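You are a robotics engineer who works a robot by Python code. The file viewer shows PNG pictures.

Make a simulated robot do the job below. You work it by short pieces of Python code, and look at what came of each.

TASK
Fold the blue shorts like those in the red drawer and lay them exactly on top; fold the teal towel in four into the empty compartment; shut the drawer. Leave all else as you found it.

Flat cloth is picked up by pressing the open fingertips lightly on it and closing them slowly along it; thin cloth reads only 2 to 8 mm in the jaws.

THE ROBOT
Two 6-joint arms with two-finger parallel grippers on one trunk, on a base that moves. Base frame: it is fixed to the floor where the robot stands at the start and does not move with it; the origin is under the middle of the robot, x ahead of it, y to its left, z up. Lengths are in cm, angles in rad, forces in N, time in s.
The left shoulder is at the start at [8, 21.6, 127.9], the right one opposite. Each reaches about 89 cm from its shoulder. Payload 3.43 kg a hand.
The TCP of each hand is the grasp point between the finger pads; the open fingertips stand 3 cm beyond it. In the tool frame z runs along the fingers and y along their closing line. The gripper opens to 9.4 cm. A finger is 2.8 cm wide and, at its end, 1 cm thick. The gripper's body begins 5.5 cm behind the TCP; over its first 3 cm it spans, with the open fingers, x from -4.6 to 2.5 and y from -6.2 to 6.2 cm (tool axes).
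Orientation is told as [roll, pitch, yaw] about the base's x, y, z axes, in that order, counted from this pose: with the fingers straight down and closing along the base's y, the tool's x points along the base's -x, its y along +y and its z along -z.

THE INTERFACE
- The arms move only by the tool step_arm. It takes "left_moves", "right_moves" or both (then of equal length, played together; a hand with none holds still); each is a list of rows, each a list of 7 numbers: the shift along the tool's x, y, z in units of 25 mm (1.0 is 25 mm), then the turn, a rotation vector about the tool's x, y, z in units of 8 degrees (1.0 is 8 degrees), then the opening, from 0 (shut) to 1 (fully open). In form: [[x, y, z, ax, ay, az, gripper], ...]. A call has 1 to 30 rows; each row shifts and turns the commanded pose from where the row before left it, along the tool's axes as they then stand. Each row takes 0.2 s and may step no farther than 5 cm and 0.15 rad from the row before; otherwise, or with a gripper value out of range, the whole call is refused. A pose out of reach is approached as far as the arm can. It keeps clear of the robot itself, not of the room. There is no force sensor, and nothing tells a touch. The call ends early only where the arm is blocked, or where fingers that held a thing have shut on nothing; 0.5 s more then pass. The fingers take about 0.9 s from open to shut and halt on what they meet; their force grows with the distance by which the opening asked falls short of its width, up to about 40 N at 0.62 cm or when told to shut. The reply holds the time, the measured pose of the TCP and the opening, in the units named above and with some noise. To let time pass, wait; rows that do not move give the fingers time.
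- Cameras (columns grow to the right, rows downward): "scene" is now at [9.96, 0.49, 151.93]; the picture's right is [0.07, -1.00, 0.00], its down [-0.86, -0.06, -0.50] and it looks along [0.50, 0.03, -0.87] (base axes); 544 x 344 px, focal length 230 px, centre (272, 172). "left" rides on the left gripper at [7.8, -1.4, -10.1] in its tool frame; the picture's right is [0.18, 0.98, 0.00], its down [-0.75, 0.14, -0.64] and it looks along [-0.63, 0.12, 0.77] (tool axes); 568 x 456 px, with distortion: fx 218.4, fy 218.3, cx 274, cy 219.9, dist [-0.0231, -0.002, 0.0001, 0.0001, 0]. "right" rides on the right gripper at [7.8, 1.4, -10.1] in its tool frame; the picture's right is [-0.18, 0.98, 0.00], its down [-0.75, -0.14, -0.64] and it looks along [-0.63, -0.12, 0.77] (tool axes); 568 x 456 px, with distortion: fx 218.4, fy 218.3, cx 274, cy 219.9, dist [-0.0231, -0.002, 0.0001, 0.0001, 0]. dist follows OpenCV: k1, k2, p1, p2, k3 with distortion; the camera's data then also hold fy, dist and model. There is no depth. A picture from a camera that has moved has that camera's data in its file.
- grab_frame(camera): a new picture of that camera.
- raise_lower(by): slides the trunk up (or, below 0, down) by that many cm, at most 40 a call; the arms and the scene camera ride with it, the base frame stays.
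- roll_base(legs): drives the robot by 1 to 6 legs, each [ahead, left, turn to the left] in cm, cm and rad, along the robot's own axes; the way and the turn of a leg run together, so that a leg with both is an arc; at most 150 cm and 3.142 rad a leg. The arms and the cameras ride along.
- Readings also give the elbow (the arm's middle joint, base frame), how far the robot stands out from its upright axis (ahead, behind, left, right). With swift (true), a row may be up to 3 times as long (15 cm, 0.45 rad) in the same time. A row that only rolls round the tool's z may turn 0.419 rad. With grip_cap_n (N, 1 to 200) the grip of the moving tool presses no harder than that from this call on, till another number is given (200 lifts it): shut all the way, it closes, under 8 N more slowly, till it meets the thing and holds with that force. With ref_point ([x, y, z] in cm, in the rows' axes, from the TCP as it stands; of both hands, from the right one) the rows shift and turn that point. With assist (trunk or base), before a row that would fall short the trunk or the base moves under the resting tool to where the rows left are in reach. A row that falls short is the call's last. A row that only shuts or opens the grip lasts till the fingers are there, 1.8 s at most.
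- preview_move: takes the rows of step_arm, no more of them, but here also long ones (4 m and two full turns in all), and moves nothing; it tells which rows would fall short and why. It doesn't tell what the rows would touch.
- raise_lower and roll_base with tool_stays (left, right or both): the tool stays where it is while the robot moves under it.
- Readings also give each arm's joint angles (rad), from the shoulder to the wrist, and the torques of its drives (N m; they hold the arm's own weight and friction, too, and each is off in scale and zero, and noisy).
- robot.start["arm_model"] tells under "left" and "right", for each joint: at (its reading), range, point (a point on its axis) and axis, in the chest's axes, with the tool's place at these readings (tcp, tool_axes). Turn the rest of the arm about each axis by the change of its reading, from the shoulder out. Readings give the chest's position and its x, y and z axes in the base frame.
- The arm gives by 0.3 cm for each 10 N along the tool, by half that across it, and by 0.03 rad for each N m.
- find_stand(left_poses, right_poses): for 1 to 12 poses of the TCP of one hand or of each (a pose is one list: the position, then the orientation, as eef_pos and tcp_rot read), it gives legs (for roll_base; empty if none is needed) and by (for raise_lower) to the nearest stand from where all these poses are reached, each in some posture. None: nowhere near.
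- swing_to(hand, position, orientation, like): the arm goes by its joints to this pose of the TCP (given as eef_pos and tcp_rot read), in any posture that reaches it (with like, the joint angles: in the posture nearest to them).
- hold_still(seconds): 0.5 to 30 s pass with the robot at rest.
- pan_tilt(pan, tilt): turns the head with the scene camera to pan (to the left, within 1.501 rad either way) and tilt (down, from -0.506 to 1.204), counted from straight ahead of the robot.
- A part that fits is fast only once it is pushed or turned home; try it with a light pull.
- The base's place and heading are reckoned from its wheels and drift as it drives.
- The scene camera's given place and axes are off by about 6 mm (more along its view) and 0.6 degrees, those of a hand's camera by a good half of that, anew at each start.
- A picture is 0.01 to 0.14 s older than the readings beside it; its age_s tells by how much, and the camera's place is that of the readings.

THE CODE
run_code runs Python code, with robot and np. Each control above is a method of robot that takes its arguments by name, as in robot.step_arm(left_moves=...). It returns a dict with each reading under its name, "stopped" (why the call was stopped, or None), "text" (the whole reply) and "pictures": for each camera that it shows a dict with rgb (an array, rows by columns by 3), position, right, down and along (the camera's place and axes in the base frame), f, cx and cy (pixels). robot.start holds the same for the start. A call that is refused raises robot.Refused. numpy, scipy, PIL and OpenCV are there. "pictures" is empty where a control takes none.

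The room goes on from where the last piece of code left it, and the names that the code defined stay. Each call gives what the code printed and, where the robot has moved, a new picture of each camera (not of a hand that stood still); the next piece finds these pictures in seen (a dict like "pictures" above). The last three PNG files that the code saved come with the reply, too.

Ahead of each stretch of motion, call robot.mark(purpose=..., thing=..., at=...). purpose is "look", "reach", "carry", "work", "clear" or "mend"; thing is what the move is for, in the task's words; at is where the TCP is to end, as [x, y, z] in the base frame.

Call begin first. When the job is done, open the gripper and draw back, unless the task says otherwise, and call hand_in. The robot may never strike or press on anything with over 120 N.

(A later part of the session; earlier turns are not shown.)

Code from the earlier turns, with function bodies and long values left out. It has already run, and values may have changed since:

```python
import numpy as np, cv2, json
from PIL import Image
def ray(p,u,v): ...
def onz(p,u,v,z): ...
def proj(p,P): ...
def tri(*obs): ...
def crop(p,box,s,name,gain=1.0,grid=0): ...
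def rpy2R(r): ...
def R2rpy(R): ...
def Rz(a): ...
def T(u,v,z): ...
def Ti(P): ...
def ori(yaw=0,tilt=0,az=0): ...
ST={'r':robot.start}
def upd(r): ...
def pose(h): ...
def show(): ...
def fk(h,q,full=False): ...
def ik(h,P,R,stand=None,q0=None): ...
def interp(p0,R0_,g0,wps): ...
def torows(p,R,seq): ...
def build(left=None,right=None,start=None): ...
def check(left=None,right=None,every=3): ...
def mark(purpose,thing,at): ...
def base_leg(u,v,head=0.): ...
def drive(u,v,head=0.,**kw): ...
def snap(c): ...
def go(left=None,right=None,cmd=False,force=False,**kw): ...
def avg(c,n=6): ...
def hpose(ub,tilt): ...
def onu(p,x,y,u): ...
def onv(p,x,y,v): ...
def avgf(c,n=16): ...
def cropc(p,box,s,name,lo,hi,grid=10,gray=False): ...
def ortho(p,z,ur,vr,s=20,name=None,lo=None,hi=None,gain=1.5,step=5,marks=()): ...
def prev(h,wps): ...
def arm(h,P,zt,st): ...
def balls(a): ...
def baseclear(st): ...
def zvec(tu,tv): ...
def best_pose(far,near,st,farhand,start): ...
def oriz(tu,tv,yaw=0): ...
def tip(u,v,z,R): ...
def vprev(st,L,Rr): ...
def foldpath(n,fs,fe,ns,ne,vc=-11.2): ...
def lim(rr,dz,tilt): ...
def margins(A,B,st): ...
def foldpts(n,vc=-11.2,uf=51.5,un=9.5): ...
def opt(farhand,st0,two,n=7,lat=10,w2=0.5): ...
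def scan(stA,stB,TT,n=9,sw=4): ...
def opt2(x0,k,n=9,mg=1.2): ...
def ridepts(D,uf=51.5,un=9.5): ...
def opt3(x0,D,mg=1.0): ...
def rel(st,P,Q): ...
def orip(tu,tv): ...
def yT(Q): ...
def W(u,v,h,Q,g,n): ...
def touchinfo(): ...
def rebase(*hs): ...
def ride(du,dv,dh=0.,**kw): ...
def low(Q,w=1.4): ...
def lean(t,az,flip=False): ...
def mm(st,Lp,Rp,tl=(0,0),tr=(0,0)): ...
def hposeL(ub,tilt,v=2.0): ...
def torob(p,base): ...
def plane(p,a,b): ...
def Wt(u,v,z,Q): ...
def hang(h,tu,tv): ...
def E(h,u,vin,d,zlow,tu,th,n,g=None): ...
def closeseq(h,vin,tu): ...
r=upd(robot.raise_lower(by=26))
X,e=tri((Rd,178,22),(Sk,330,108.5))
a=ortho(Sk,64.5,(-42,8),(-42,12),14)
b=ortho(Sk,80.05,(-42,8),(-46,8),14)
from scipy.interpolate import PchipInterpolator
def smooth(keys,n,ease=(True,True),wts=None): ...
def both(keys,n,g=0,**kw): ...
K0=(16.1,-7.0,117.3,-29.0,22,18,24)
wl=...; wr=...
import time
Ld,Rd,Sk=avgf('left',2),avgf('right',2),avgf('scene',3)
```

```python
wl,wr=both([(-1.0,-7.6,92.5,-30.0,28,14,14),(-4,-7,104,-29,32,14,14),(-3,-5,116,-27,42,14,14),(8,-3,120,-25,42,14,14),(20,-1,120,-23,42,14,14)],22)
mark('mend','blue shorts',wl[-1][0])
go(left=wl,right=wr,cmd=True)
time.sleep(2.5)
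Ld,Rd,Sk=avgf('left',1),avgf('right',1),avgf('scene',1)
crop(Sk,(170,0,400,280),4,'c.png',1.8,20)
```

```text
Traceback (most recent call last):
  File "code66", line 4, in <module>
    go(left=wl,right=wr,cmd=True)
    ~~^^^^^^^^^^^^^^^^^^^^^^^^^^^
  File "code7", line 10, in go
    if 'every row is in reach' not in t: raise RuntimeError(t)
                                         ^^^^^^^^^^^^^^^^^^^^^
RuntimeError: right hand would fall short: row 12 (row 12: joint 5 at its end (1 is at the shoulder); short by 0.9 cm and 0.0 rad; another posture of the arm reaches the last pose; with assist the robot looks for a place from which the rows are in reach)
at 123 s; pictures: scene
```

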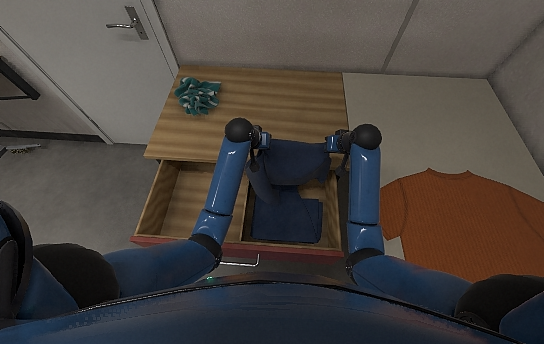

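```python
wl,wr=both([(-1.0,-7.6,92.5,-30.0,28,14,14),(-4,-7,104,-29,38,14,12),(-2,-5,116,-27,50,14,10),(8,-3,120,-25,50,14,10),(20,-1,120,-23,48,14,10)],22)
mark('mend','blue shorts',wl[-1][0])
go(left=wl,right=wr,cmd=True)
time.sleep(2.5)
Ld,Rd,Sk=avgf('left',1),avgf('right',1),avgf('scene',1)
crop(Sk,(170,0,400,280),4,'c.png',1.8,20)
```

```text
t 127.5 stopped None base [-8.24, -25.95, 0.211] baseT [-59.89 -14.63 136.12] out [81.0, 37.0, 34.0, 37.0]
  left T [ 17.9   -0.56 121.88] z [ 0.73 -0.16 -0.66] y [ 0.12  0.99 -0.11] w 0.36 elb [-22.14   4.68 115.4 ] q [-0.077, 0.864, 0.0, 1.499, 0.108, -1.517, 0.047] tq [0.57, 21.27, -0.13, 7.43, -0.06, 1.42, 0.0]
  right T [ 17.97 -23.46 121.93] z [ 0.74  0.11 -0.66] y [-0.08  0.99  0.07] w 0.22 elb [-22.16 -30.47 116.  ] q [-0.187, 0.883, 0.0, 1.463, -0.028, -1.499, 0.127] tq [0.19, 23.22, 0.2, 6.19, -0.08, 1.02, -0.02]
at 130 s; pictures: scene, right, left, c.png
```

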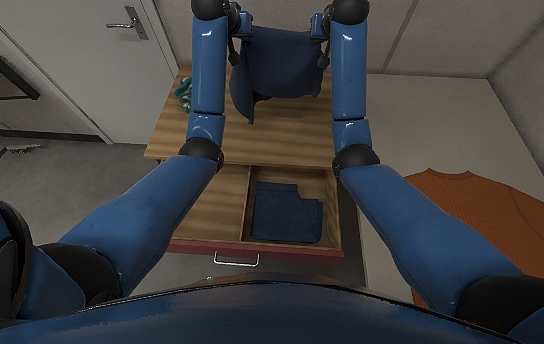

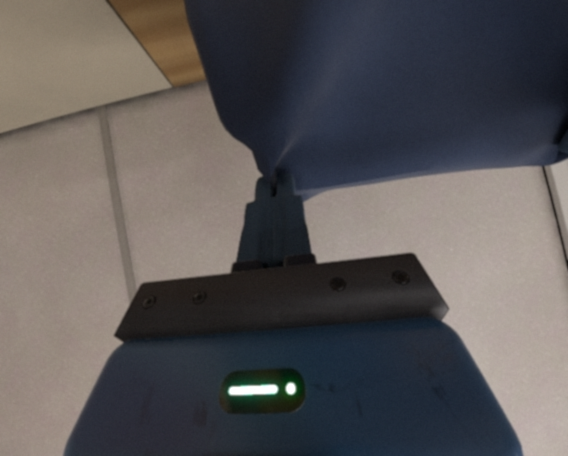

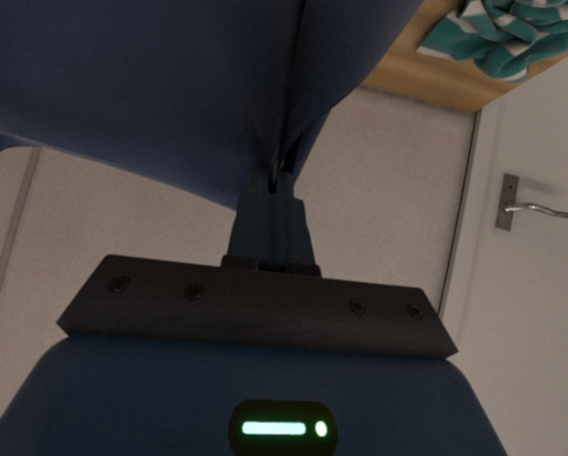

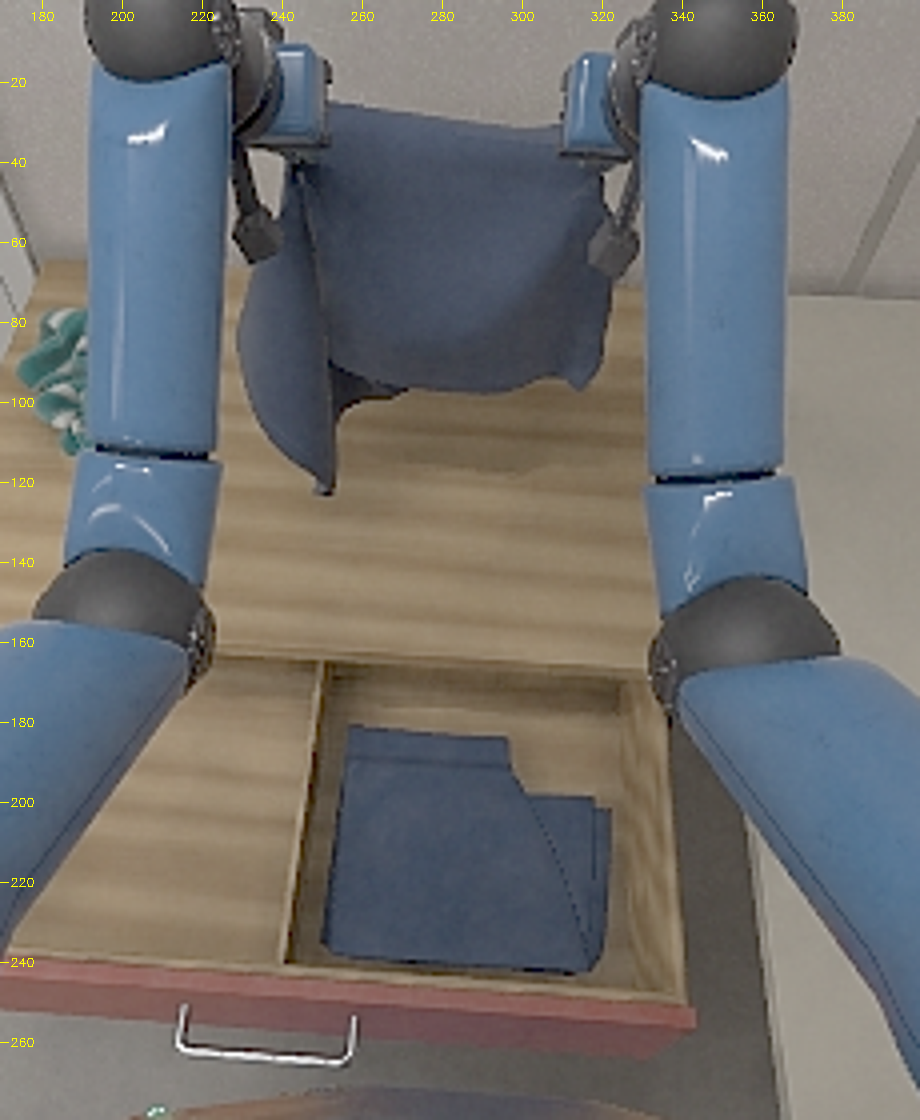

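```python
wl,wr=both([(20,-1,120,-23,48,14,10),(28,0,114,-22,48,12,10),(27.5,-2,106,-24,44,12,10),(17,-8,93,-30,34,12,10),(7,-13,83,-35,24,10,10)],22)
mark('mend','blue shorts',wl[-1][0])
go(left=wl,right=wr,cmd=True)
Sk=avgf('scene',3)
crop(Sk,(190,40,400,200),6,'c.png',1.9,20)
```

```text
t 135.1 stopped None base [-8.24, -25.95, 0.211] baseT [-59.94 -14.64 136.12] out [68.0, 37.0, 34.0, 37.0]
  left T [  5.79 -12.57  85.66] z [ 0.4  -0.16 -0.9 ] y [ 0.07  0.99 -0.15] w 0.39 elb [-32.88   0.7  105.8 ] q [-0.316, 0.485, 0.0, 1.152, 0.031, -1.189, 0.272] tq [-0.42, 16.76, -0.21, 7.17, -0.03, 0.58, 0.07]
  right T [  5.93 -35.58  85.71] z [ 0.4   0.15 -0.9 ] y [-0.06  0.99  0.14] w 0.22 elb [-34.19 -37.14 104.3 ] q [0.052, 0.408, 0.0, 1.278, 0.183, -1.281, -0.099] tq [0.01, 17.94, 0.01, 6.78, 0.14, 0.39, 0.02]
at 135 s; pictures: scene, right, left, c.png
```

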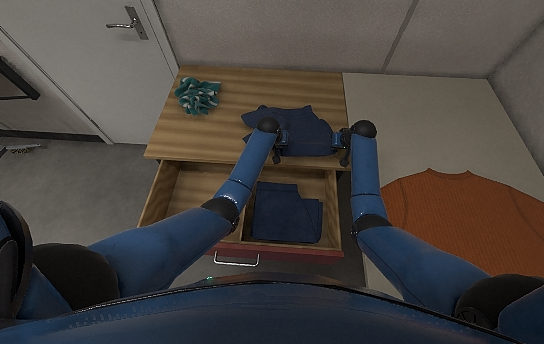

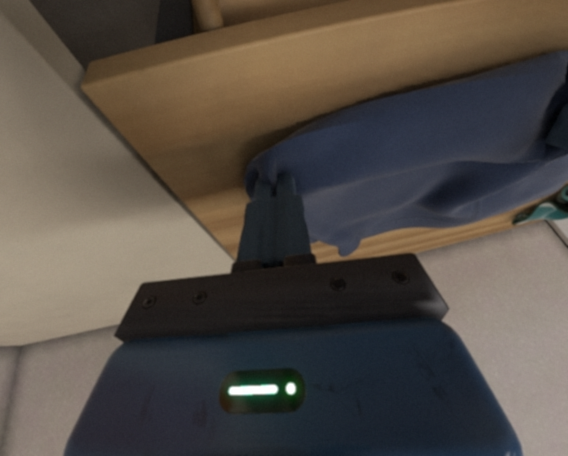

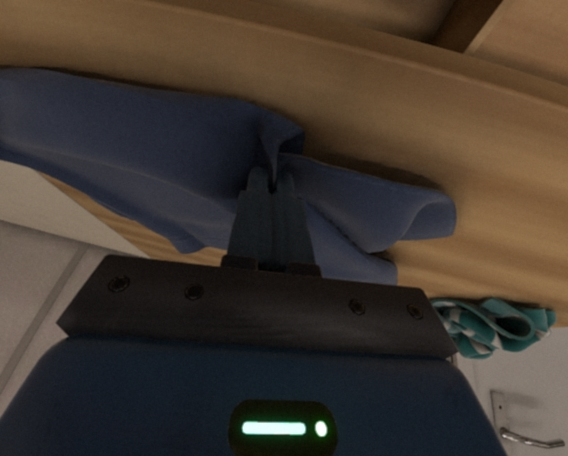

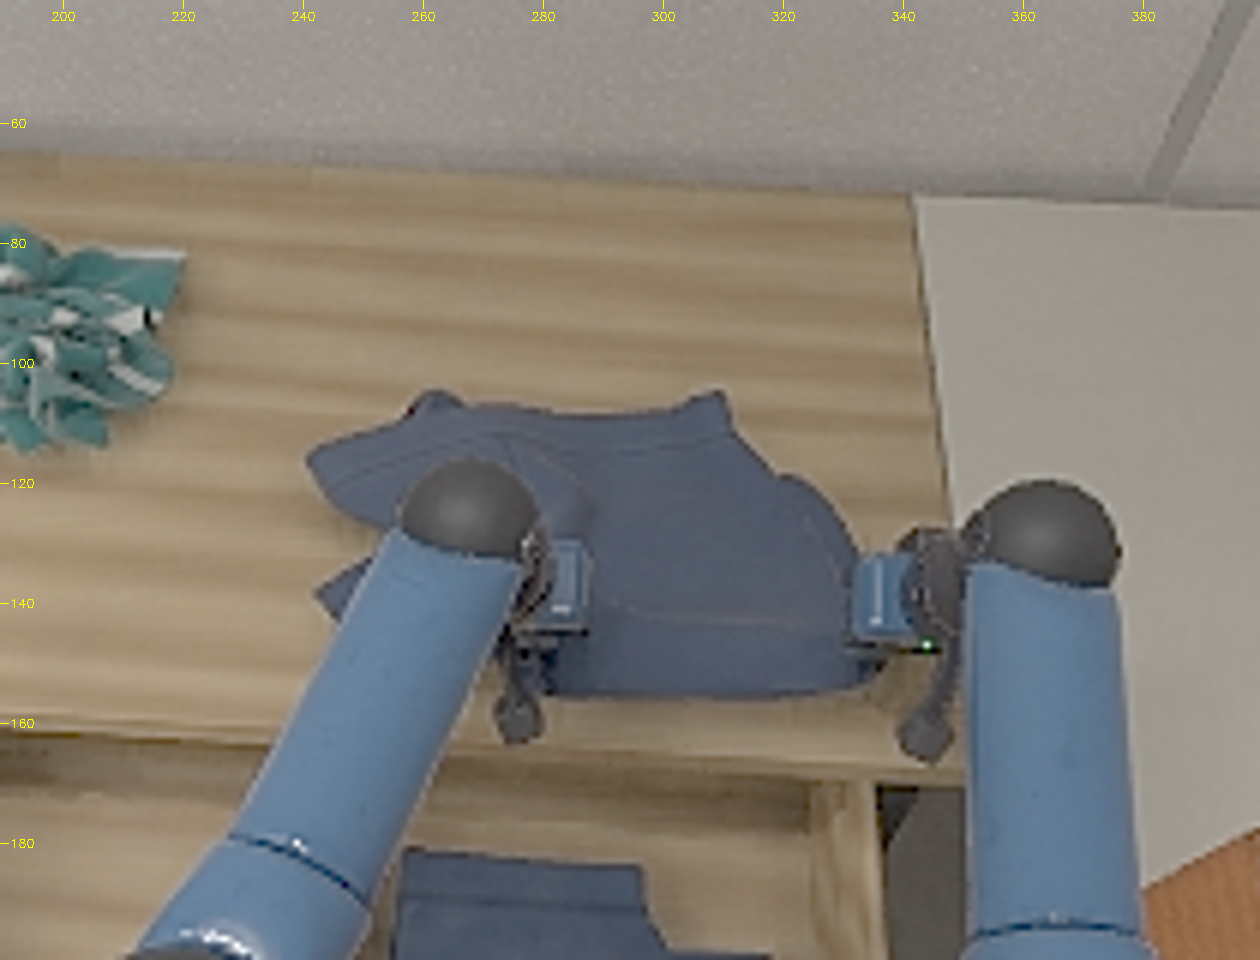

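```python
QL=oriz(24,-10);QR=oriz(24,10)
Pg,Qg=hposeL(-38.5,25)
wl=[(tip(7,-12.5,83.3,QL),QL,0.35,3),(tip(5,-11,89,QL),QL,0.4,3),(T(-18,-3,90),ori(-45,22,0),0.4,7),(T(-37,2,86),ori(-88,18,0),0.38,7),(Pg-5*Qg[:,2],Qg,0.36,4)]
QR2=oriz(30,8)
wr=[(tip(7,-35.5,83.3,QR),QR,0.35,3),(tip(5,-36,89,QR),QR,0.45,3),(tip(-6,-38,96,QR2),QR2,0.5,7)]
check(left=wl,right=wr)
```

```text
left rows 24 max step 3.3 max turn 0.114
   2 [  5.8  -12.02  86.01] err 0.00 q [-0.31  0.48  1.17  0.03 -1.2   0.27] elb [-32.89   0.88 105.71] wr [ -2.44  -8.76 104.5 ]
   5 [  3.8  -10.52  91.71] err 0.00 q [-0.29  0.42  1.44  0.04 -1.42  0.26] elb [-34.59   1.73 104.55] wr [ -4.44  -7.26 110.2 ]
   8 [-5.55 -7.3  90.97] err 0.00 q [-0.31  0.17  1.79 -0.02 -1.57 -0.05] elb [-42.57   3.94 101.07] wr [-13.27  -5.36 109.87]
   11 [-14.89  -4.07  90.24] err 0.00 q [-0.34 -0.08  2.07 -0.1  -1.62 -0.36] elb [-51.24   6.66  99.72] wr [-22.51  -3.59 109.27]
   14 [-23.43  -1.57  88.86] err 0.00 q [-0.38 -0.33  2.25 -0.13 -1.58 -0.65] elb [-59.67   9.96 100.66] wr [-30.73  -1.46 108.01]
   17 [-31.57   0.57  87.14] err 0.00 q [-0.43 -0.58  2.35 -0.13 -1.46 -0.9 ] elb [-67.27  13.9  103.82] wr [-38.29   0.68 106.51]
   20 [-38.03   2.    83.33] err 0.00 q [-0.61 -0.78  2.31 -0.21 -1.24 -0.89] elb [-70.76  20.12 107.85] wr [-44.96   1.99 102.63]
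   23 [-41.12   2.    75.34] err 0.00 q [-1.15 -0.79  2.02 -0.45 -1.08 -0.24] elb [-61.48  28.15 108.1 ] wr [-49.78   2.    93.92]
right rows 24 max step 2.02 max turn 0.016
   2 [  5.8  -35.98  86.01] err 0.00 q [ 0.06  0.4   1.29  0.19 -1.29 -0.11] elb [-34.35 -37.28 104.25] wr [ -2.44 -39.23 104.5 ]
   5 [  3.8  -36.48  91.71] err 0.00 q [ 0.07  0.36  1.53  0.19 -1.49 -0.08] elb [-35.64 -37.41 103.58] wr [ -4.44 -39.73 110.2 ]
   8 [ -1.04 -37.29  94.65] err 0.00 q [ 0.1   0.23  1.81  0.19 -1.59 -0.08] elb [-39.99 -37.35 101.74] wr [-10.12 -40.2  112.8 ]
   11 [ -5.88 -38.09  97.6 ] err 0.00 q [ 0.12  0.12  2.04  0.19 -1.67 -0.09] elb [-43.94 -37.19 100.61] wr [-15.78 -40.68 115.36]
   14 [ -7.49 -38.36  98.58] err 0.00 q [ 0.14  0.09  2.12  0.19 -1.7  -0.09] elb [-45.18 -37.12 100.35] wr [-17.67 -40.83 116.2 ]
   17 [ -7.49 -38.36  98.58] err 0.00 q [ 0.14  0.09  2.12  0.19 -1.7  -0.09] elb [-45.18 -37.12 100.35] wr [-17.67 -40.83 116.2 ]
   20 [ -7.49 -38.36  98.58] err 0.00 q [ 0.14  0.09  2.12  0.19 -1.7  -0.09] elb [-45.18 -37.12 100.35] wr [-17.67 -40.83 116.2 ]
   23 [ -7.49 -38.36  98.58] err 0.00 q [ 0.14  0.09  2.12  0.19 -1.7  -0.09] elb [-45.18 -37.12 100.35] wr [-17.67 -40.83 116.2 ]
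every row is in reach
at 135 s; pictures: scene
```

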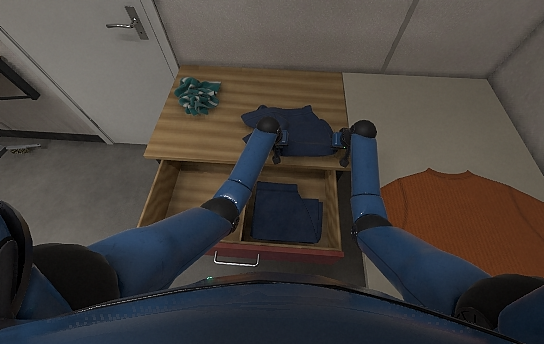

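```python
Pg,Qg=hposeL(-38.5,23,4.0)
wl=[(tip(7,-12.5,83.3,QL),QL,0.35,3),(tip(5,-11,89,QL),QL,0.4,2),(T(-18,-2,90),ori(-45,22,0),0.4,6),(T(-37.5,4,86),ori(-88,16,0),0.38,6),(T(-40.2,4,80),ori(-90,19,0),0.36,2),(Pg-4.5*Qg[:,2],Qg,0.36,2)]
wr=[(tip(7,-35.5,83.3,QR),QR,0.35,3),(tip(5,-36,89,QR),QR,0.45,2),(tip(-6,-38,96,QR2),QR2,0.5,7)]
mark('mend','red drawer',Pg)
go(left=wl,right=wr,cmd=True)
Lh=avgf('left',2);a=Lh['rgb'].copy()
for v in np.arange(-7.5,7.6,2.5):
    x,y=proj(Lh,T(-38.5,v,69.72))[0];cv2.circle(a,(int(round(x)),int(round(y))),1,(0,255,0),-1)
crop(a,(160,20,400,280),3,'a.png',1.6,20)
Sm=avgf('scene',6);crop(Sm,(225,85,355,170),10,'c.png',2.0,10)
```

```text
t 139.8 stopped None base [-8.24, -25.95, 0.211] baseT [-59.96 -14.61 136.12] out [56.0, 37.0, 45.0, 37.0]
  left T [-40.62   3.99  75.01] z [ 0.39 -0.   -0.92] y [ 0.92 -0.    0.39] w 3.56 elb [-70.1   22.51 108.6 ] q [-0.712, -0.817, 0.0, 2.026, -0.323, -0.925, -0.7] tq [0.33, -5.99, -0.04, 6.55, -0.35, 0.33, 0.01]
  right T [ -7.37 -38.49  98.59] z [ 0.49  0.12 -0.86] y [-0.06  0.99  0.1 ] w 4.59 elb [-44.92 -37.13 100.4 ] q [0.138, 0.094, 0.0, 2.114, 0.188, -1.705, -0.099] tq [-0.09, 10.97, 0.09, 6.5, 0.19, 0.6, -0.01]
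at 140 s; pictures: scene, right, left, a.png, c.png
```

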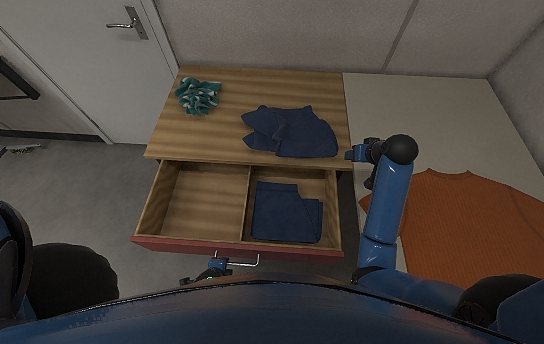

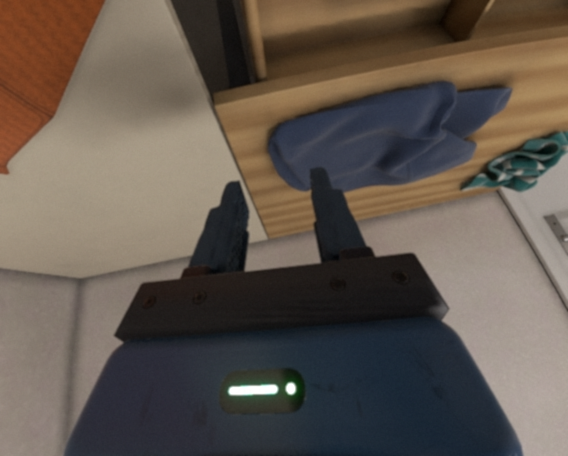

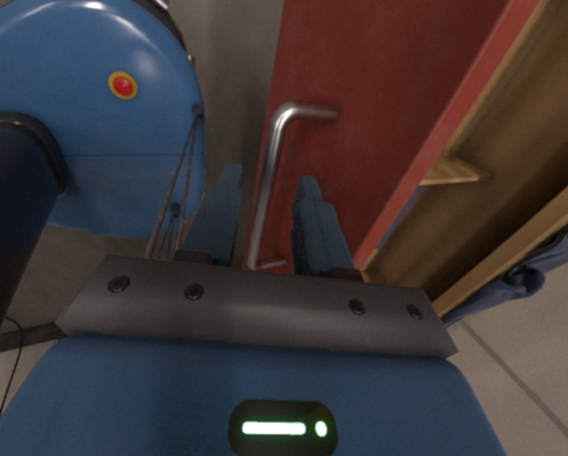

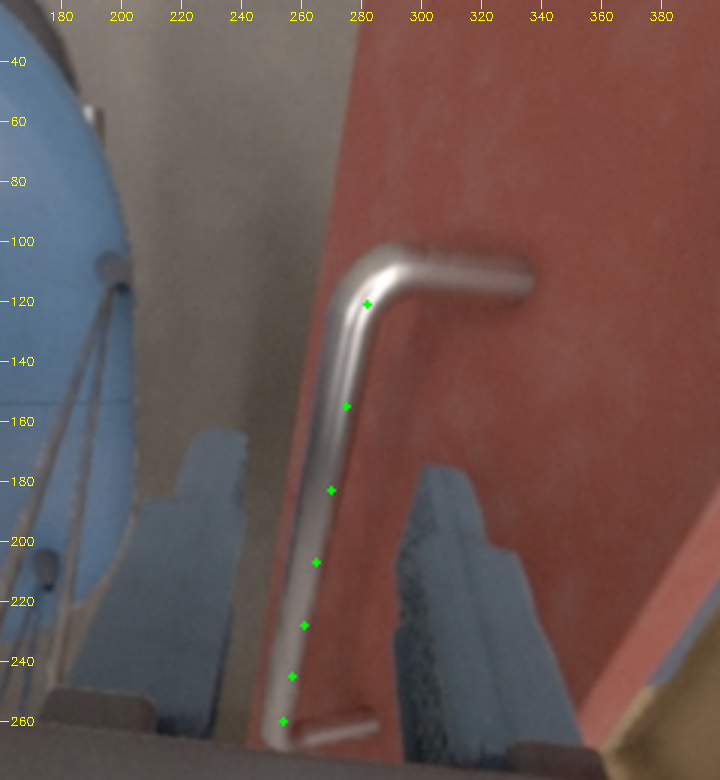

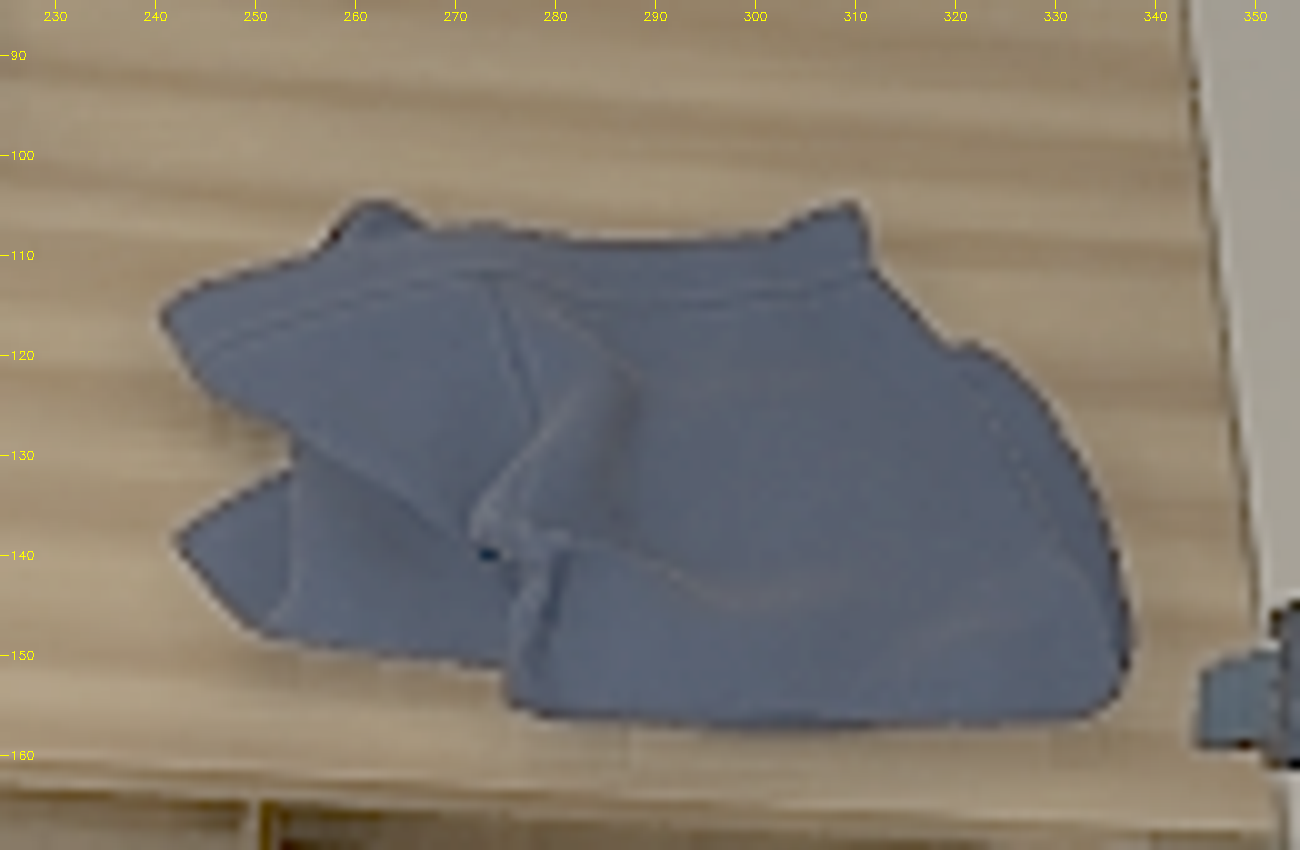

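```python
Pg,Qg=hposeL(-38.75,23,4.0)
go(left=[(Pg,Qg,0.3,3),(None,None,0,1)],cmd=True)
assert 0.9<ST['r']['left_gripper_width']<1.5
wl=[(*hposeL(-36,25,4),0,2),(*hposeL(-24,36,4),0,5),(*hposeL(-12,45,4),0,5),(*hposeL(-4.5,50,4),0,4),(*hposeL(-2.2,50,4),0,2)]
mark('mend','red drawer',wl[-1][0])
go(left=wl,cmd=True)
ortho(Sm,81.5,(-3,45),(-48,15),18,'c.png',gain=2.0)
```

```text
off left [ 0.38 -0.02  0.21]
t 141.3 stopped None base [-8.39, -25.8, 0.204] baseT [-59.84 -14.63 136.13] out [56.0, 37.0, 40.0, 37.0]
  left T [-38.84   3.98  71.03] z [ 0.39 -0.   -0.92] y [0.92 0.   0.39] w 1.18 elb [-70.49  17.69 106.7 ] q [-0.527, -0.731, 0.0, 1.866, -0.278, -0.798, -0.883] tq [0.15, -8.19, 0.02, 3.23, 0.66, -0.1, -0.12]
  right T [ -7.3  -38.52  98.55] z [ 0.49  0.12 -0.86] y [-0.06  0.99  0.1 ] w 4.59 elb [-44.92 -37.13 100.4 ] q [0.138, 0.094, 0.0, 2.114, 0.188, -1.705, -0.099] tq [-0.02, 10.88, 0.19, 6.37, 0.24, 0.58, -0.01]
  off left [-0.95 -0.17  0.07]
t 145.4 stopped None base [-8.41, -25.81, 0.204] baseT [-60.24 -14.71 136.11] out [59.0, 37.0, 34.0, 37.0]
  left T [-4.06  3.83 70.56] z [ 0.76 -0.   -0.65] y [0.65 0.   0.76] w 1.18 elb [-46.91   6.4  100.1 ] q [-0.093, 0.04, 0.0, 1.115, -0.23, -0.305, -1.288] tq [3.0, 18.39, -0.45, 11.14, -0.62, 2.77, -0.08]
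  right T [ -7.59 -38.57  98.69] z [ 0.49  0.12 -0.86] y [-0.06  0.99  0.1 ] w 4.59 elb [-45.04 -37.21 100.4 ] q [0.138, 0.094, 0.0, 2.114, 0.188, -1.705, -0.099] tq [-0.12, 11.53, -0.04, 6.33, 0.22, 0.51, -0.01]
at 145 s; pictures: scene, left, c.png
```

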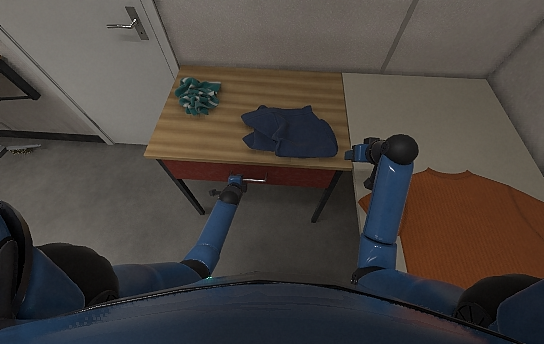

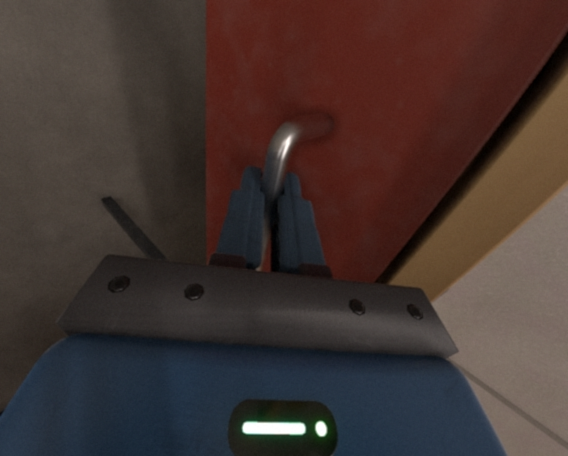

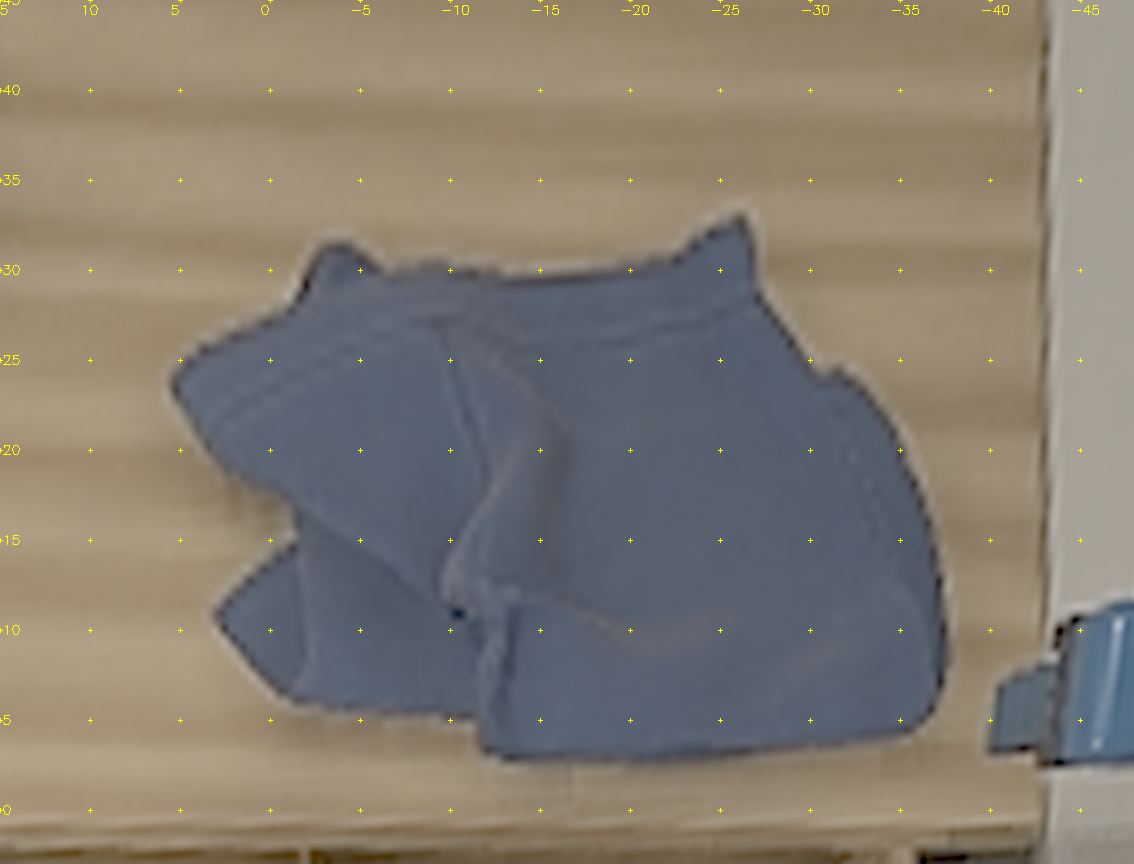

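```python
SH=(-36.5,-11.,136.1,0.)
Ph,Qh=hposeL(-3.1,50,4)
QL=oriz(12,0,-30);QR=oriz(14,0,30)
PL,QL2=rel(SH,tip(22,5,92,QL),QL);PR,QR2=rel(SH,tip(26,-26,92,QR),QR)
print(Ti(PL),Ti(PR))
wl=[(Ph,Qh,0.33,2),(Ph-5*Qh[:,2],Qh,0.4,2),(T(-11,3.5,87),ori(-65,32,0),0.5,5),(PL,QL2,0.55,5)]
wr=[(PR,QR2,0.55,10)]
mark('mend','blue shorts',tip(22,5,92,QL))
go(left=wl,right=wr,cmd=True)
drive(SH[0],SH[1],0);upd(robot.grab_frame(camera='scene'));rebase('left','right');show()
Ln,Rn,Sn=avgf('left',4),avgf('right',4),avgf('scene',4)
crop(Ln,(0,0,568,290),2.6,'a.png',2.0,20);crop(Rn,(0,0,568,290),2.6,'b.png',1.8,20);crop(Sn,(180,80,400,230),6,'c.png',2.0,10)
```

```text
[-2.32  1.12 94.94] [  1.48 -29.89  94.92]
t 149.2 stopped None base [-8.41, -25.81, 0.204] baseT [-59.96 -14.65 136.12] out [65.0, 37.0, 34.0, 37.0]
  left T [-2.22  1.05 94.9 ] z [ 0.21  0.   -0.98] y [0.49 0.87 0.1 ] w 5.12 elb [-36.1    4.85 103.4 ] q [-0.129, 0.354, 0.0, 1.702, -0.03, -1.848, -0.401] tq [0.08, 14.55, -0.31, 6.94, -0.07, 0.43, 0.0]
  right T [  1.58 -30.1   94.94] z [ 0.24  0.   -0.97] y [-0.47  0.87 -0.12] w 5.18 elb [-33.51 -33.91 104.8 ] q [-0.124, 0.433, 0.0, 1.574, -0.03, -1.763, -0.393] tq [-0.01, 17.93, 0.14, 6.77, -0.02, 0.27, 0.0]
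t 151.9 stopped None base [14.48, -16.6, 0.218] baseT [-35.88 -10.44 136.12] out [65.0, 36.0, 35.0, 36.0]
  left T [21.76  5.48 94.79] z [ 0.21  0.   -0.98] y [0.48 0.87 0.1 ] w 5.12 elb [-12.21   9.13 103.4 ] q [-0.129, 0.354, 0.0, 1.702, -0.03, -1.847, -0.401] tq [0.42, 13.63, -0.55, 6.51, -0.06, 0.37, 0.03]
  right T [ 25.68 -25.66  94.87] z [ 0.24  0.   -0.97] y [-0.47  0.87 -0.12] w 5.18 elb [ -9.52 -29.65 104.8 ] q [-0.124, 0.433, 0.0, 1.573, -0.03, -1.763, -0.393] tq [-0.13, 17.01, 0.13, 6.9, 0.01, 0.25, -0.01]
t 151.9 stopped None base [14.48, -16.6, 0.218] baseT [-35.88 -10.44 136.12] out [65.0, 36.0, 35.0, 36.0]
  left T [21.76  5.48 94.79] z [ 0.21  0.   -0.98] y [0.48 0.87 0.1 ] w 5.12 elb [-12.21   9.13 103.4 ] q [-0.129, 0.354, 0.0, 1.702, -0.03, -1.847, -0.401] tq [0.42, 13.63, -0.55, 6.51, -0.06, 0.37, 0.03]
  right T [ 25.68 -25.66  94.87] z [ 0.24  0.   -0.97] y [-0.47  0.87 -0.12] w 5.18 elb [ -9.52 -29.65 104.8 ] q [-0.124, 0.433, 0.0, 1.573, -0.03, -1.763, -0.393] tq [-0.13, 17.01, 0.13, 6.9, 0.01, 0.25, -0.01]
at 152 s; pictures: scene, right, left, a.png, b.png, c.png
```

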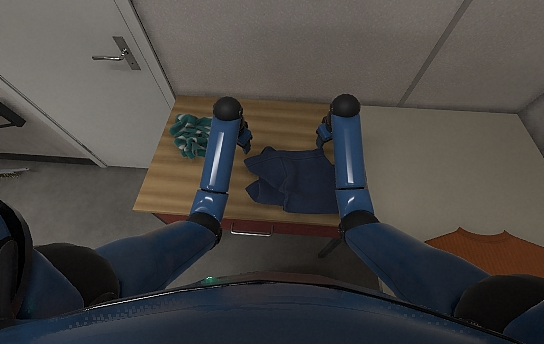

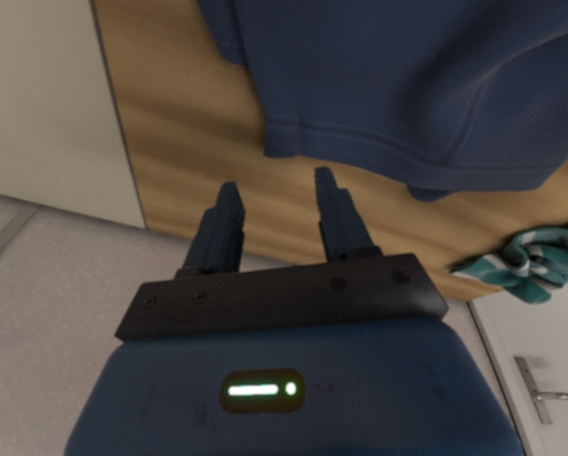

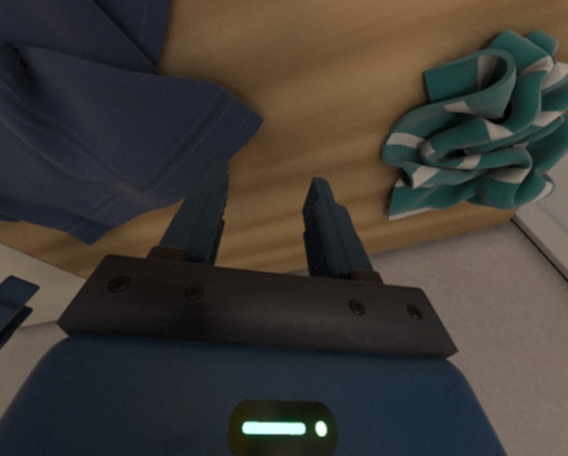

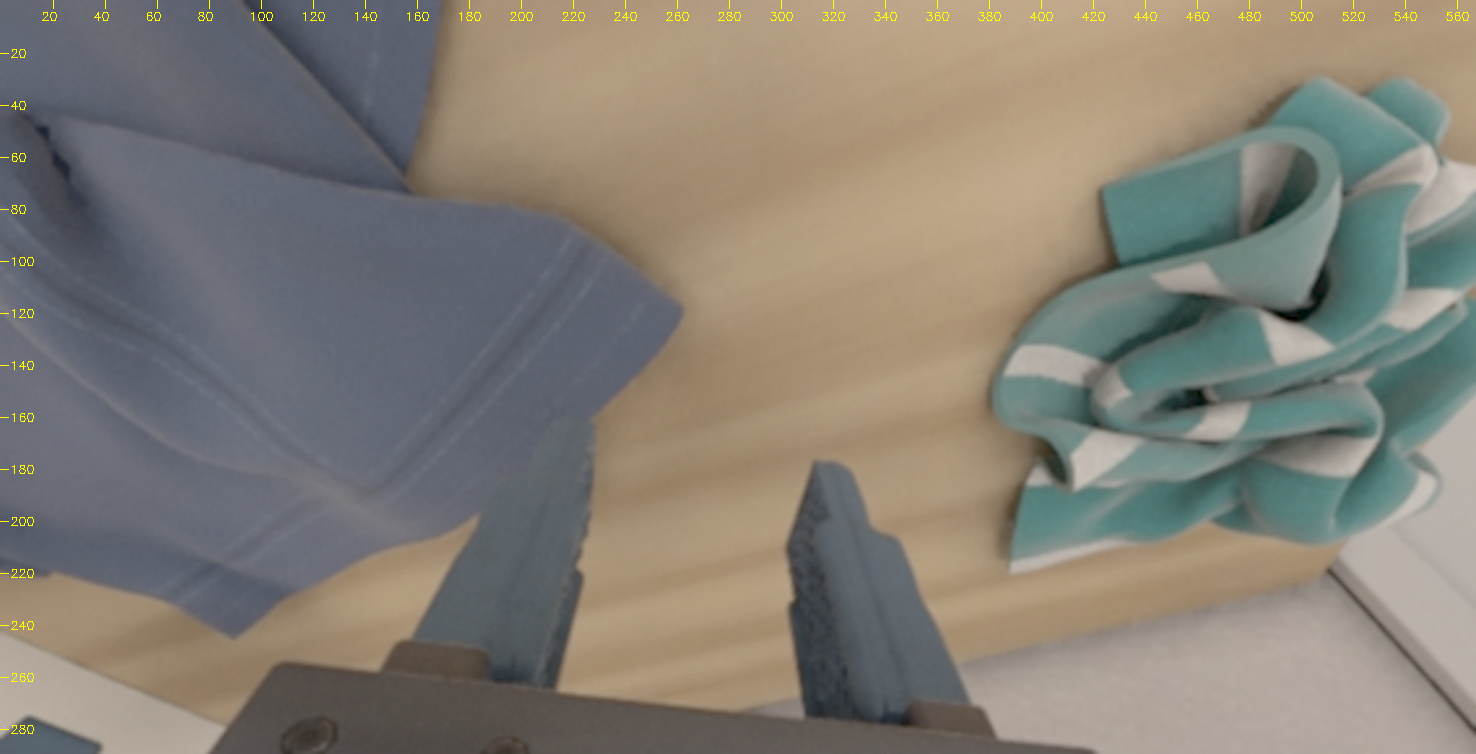

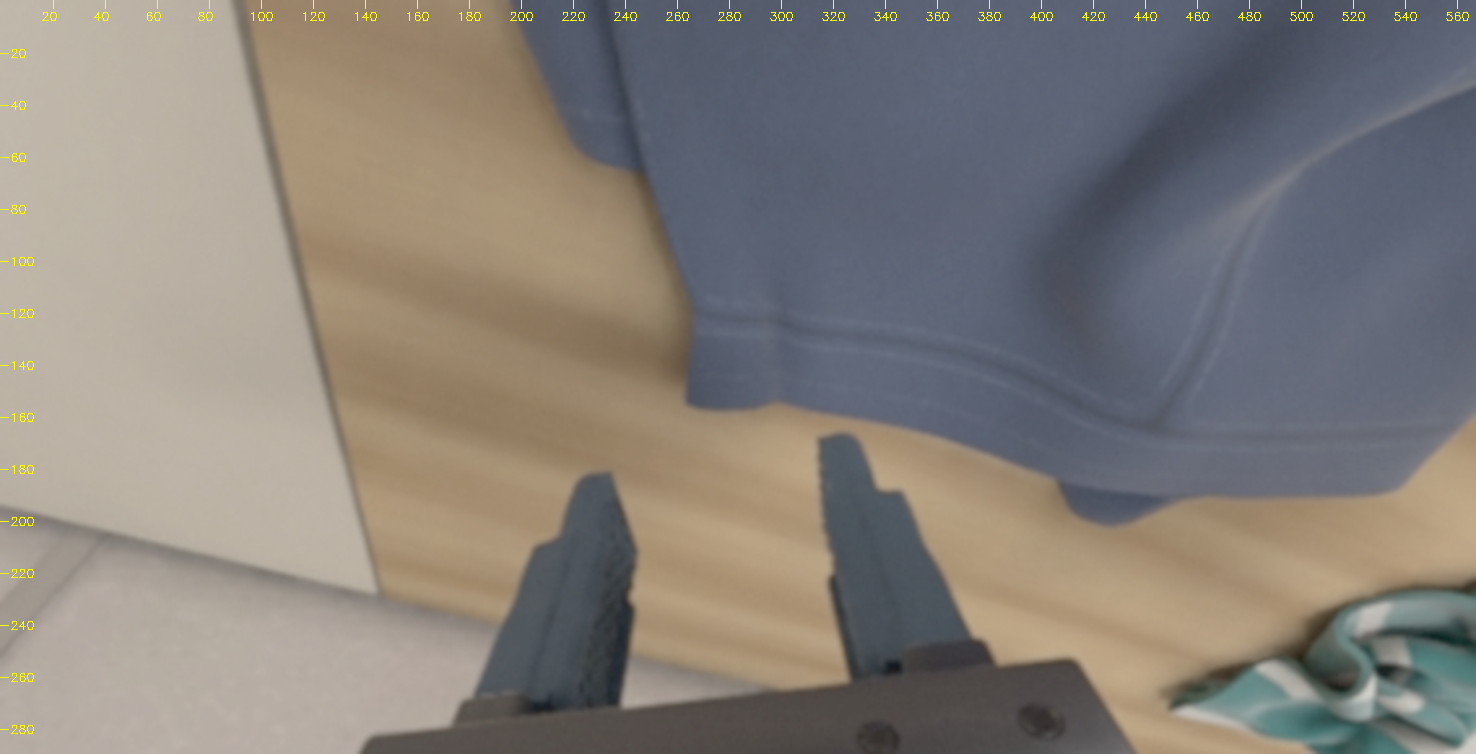

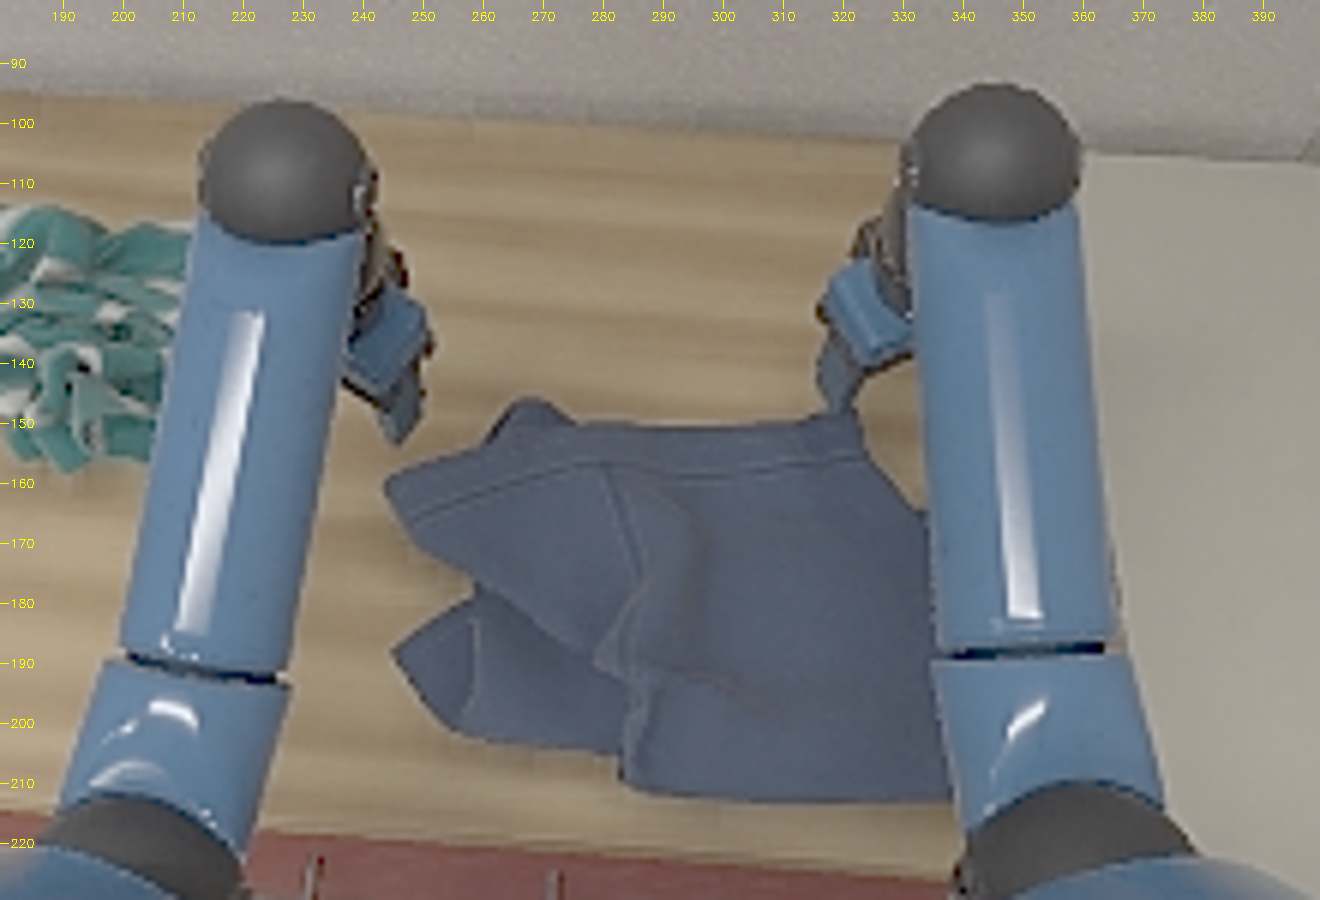

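```python
def tt_(name,*o):
    X,e=tri(*o);print(name,Ti(X),e)
tt_('B end',(Ln,262,119),(Sn,243.5,160.5));tt_('B seam end',(Ln,225,88),(Sn,248.5,166.5))
tt_('centre',(Ln,141,187),(Rn,446,165),(Sn,280,156.5))
tt_('A end',(Rn,264,154),(Sn,322.5,148));tt_('A seam',(Rn,266,123),(Sn,323,155.5))
tt_('towel c1',(Ln,389,219),(Rn,450,272))
a=ortho(Ln,81.5,(12,38),(-14,12),26,gain=2.0);b=ortho(Rn,81.5,(15,41),(-38,-12),26,gain=1.8)
Image.fromarray(np.hstack([a,b])).save('b.png')
ortho(Sn,80.05,(-5,63),(-48,46),10,'c.png')
```

```text
B end [21.8   5.02 83.73] [0.28, 0.28]
B seam end [18.57  2.92 84.13] [0.72, 0.72]
centre [23.82 -9.49 84.95] [0.52, 0.19, 0.41]
A end [ 30.34 -26.31  83.82] [0.09, 0.09]
A seam [ 28.27 -26.92  81.52] [0.09, 0.09]
towel c1 [45.32 18.54 81.89] [0.02, 0.02]
at 152 s; pictures: b.png, c.png
```

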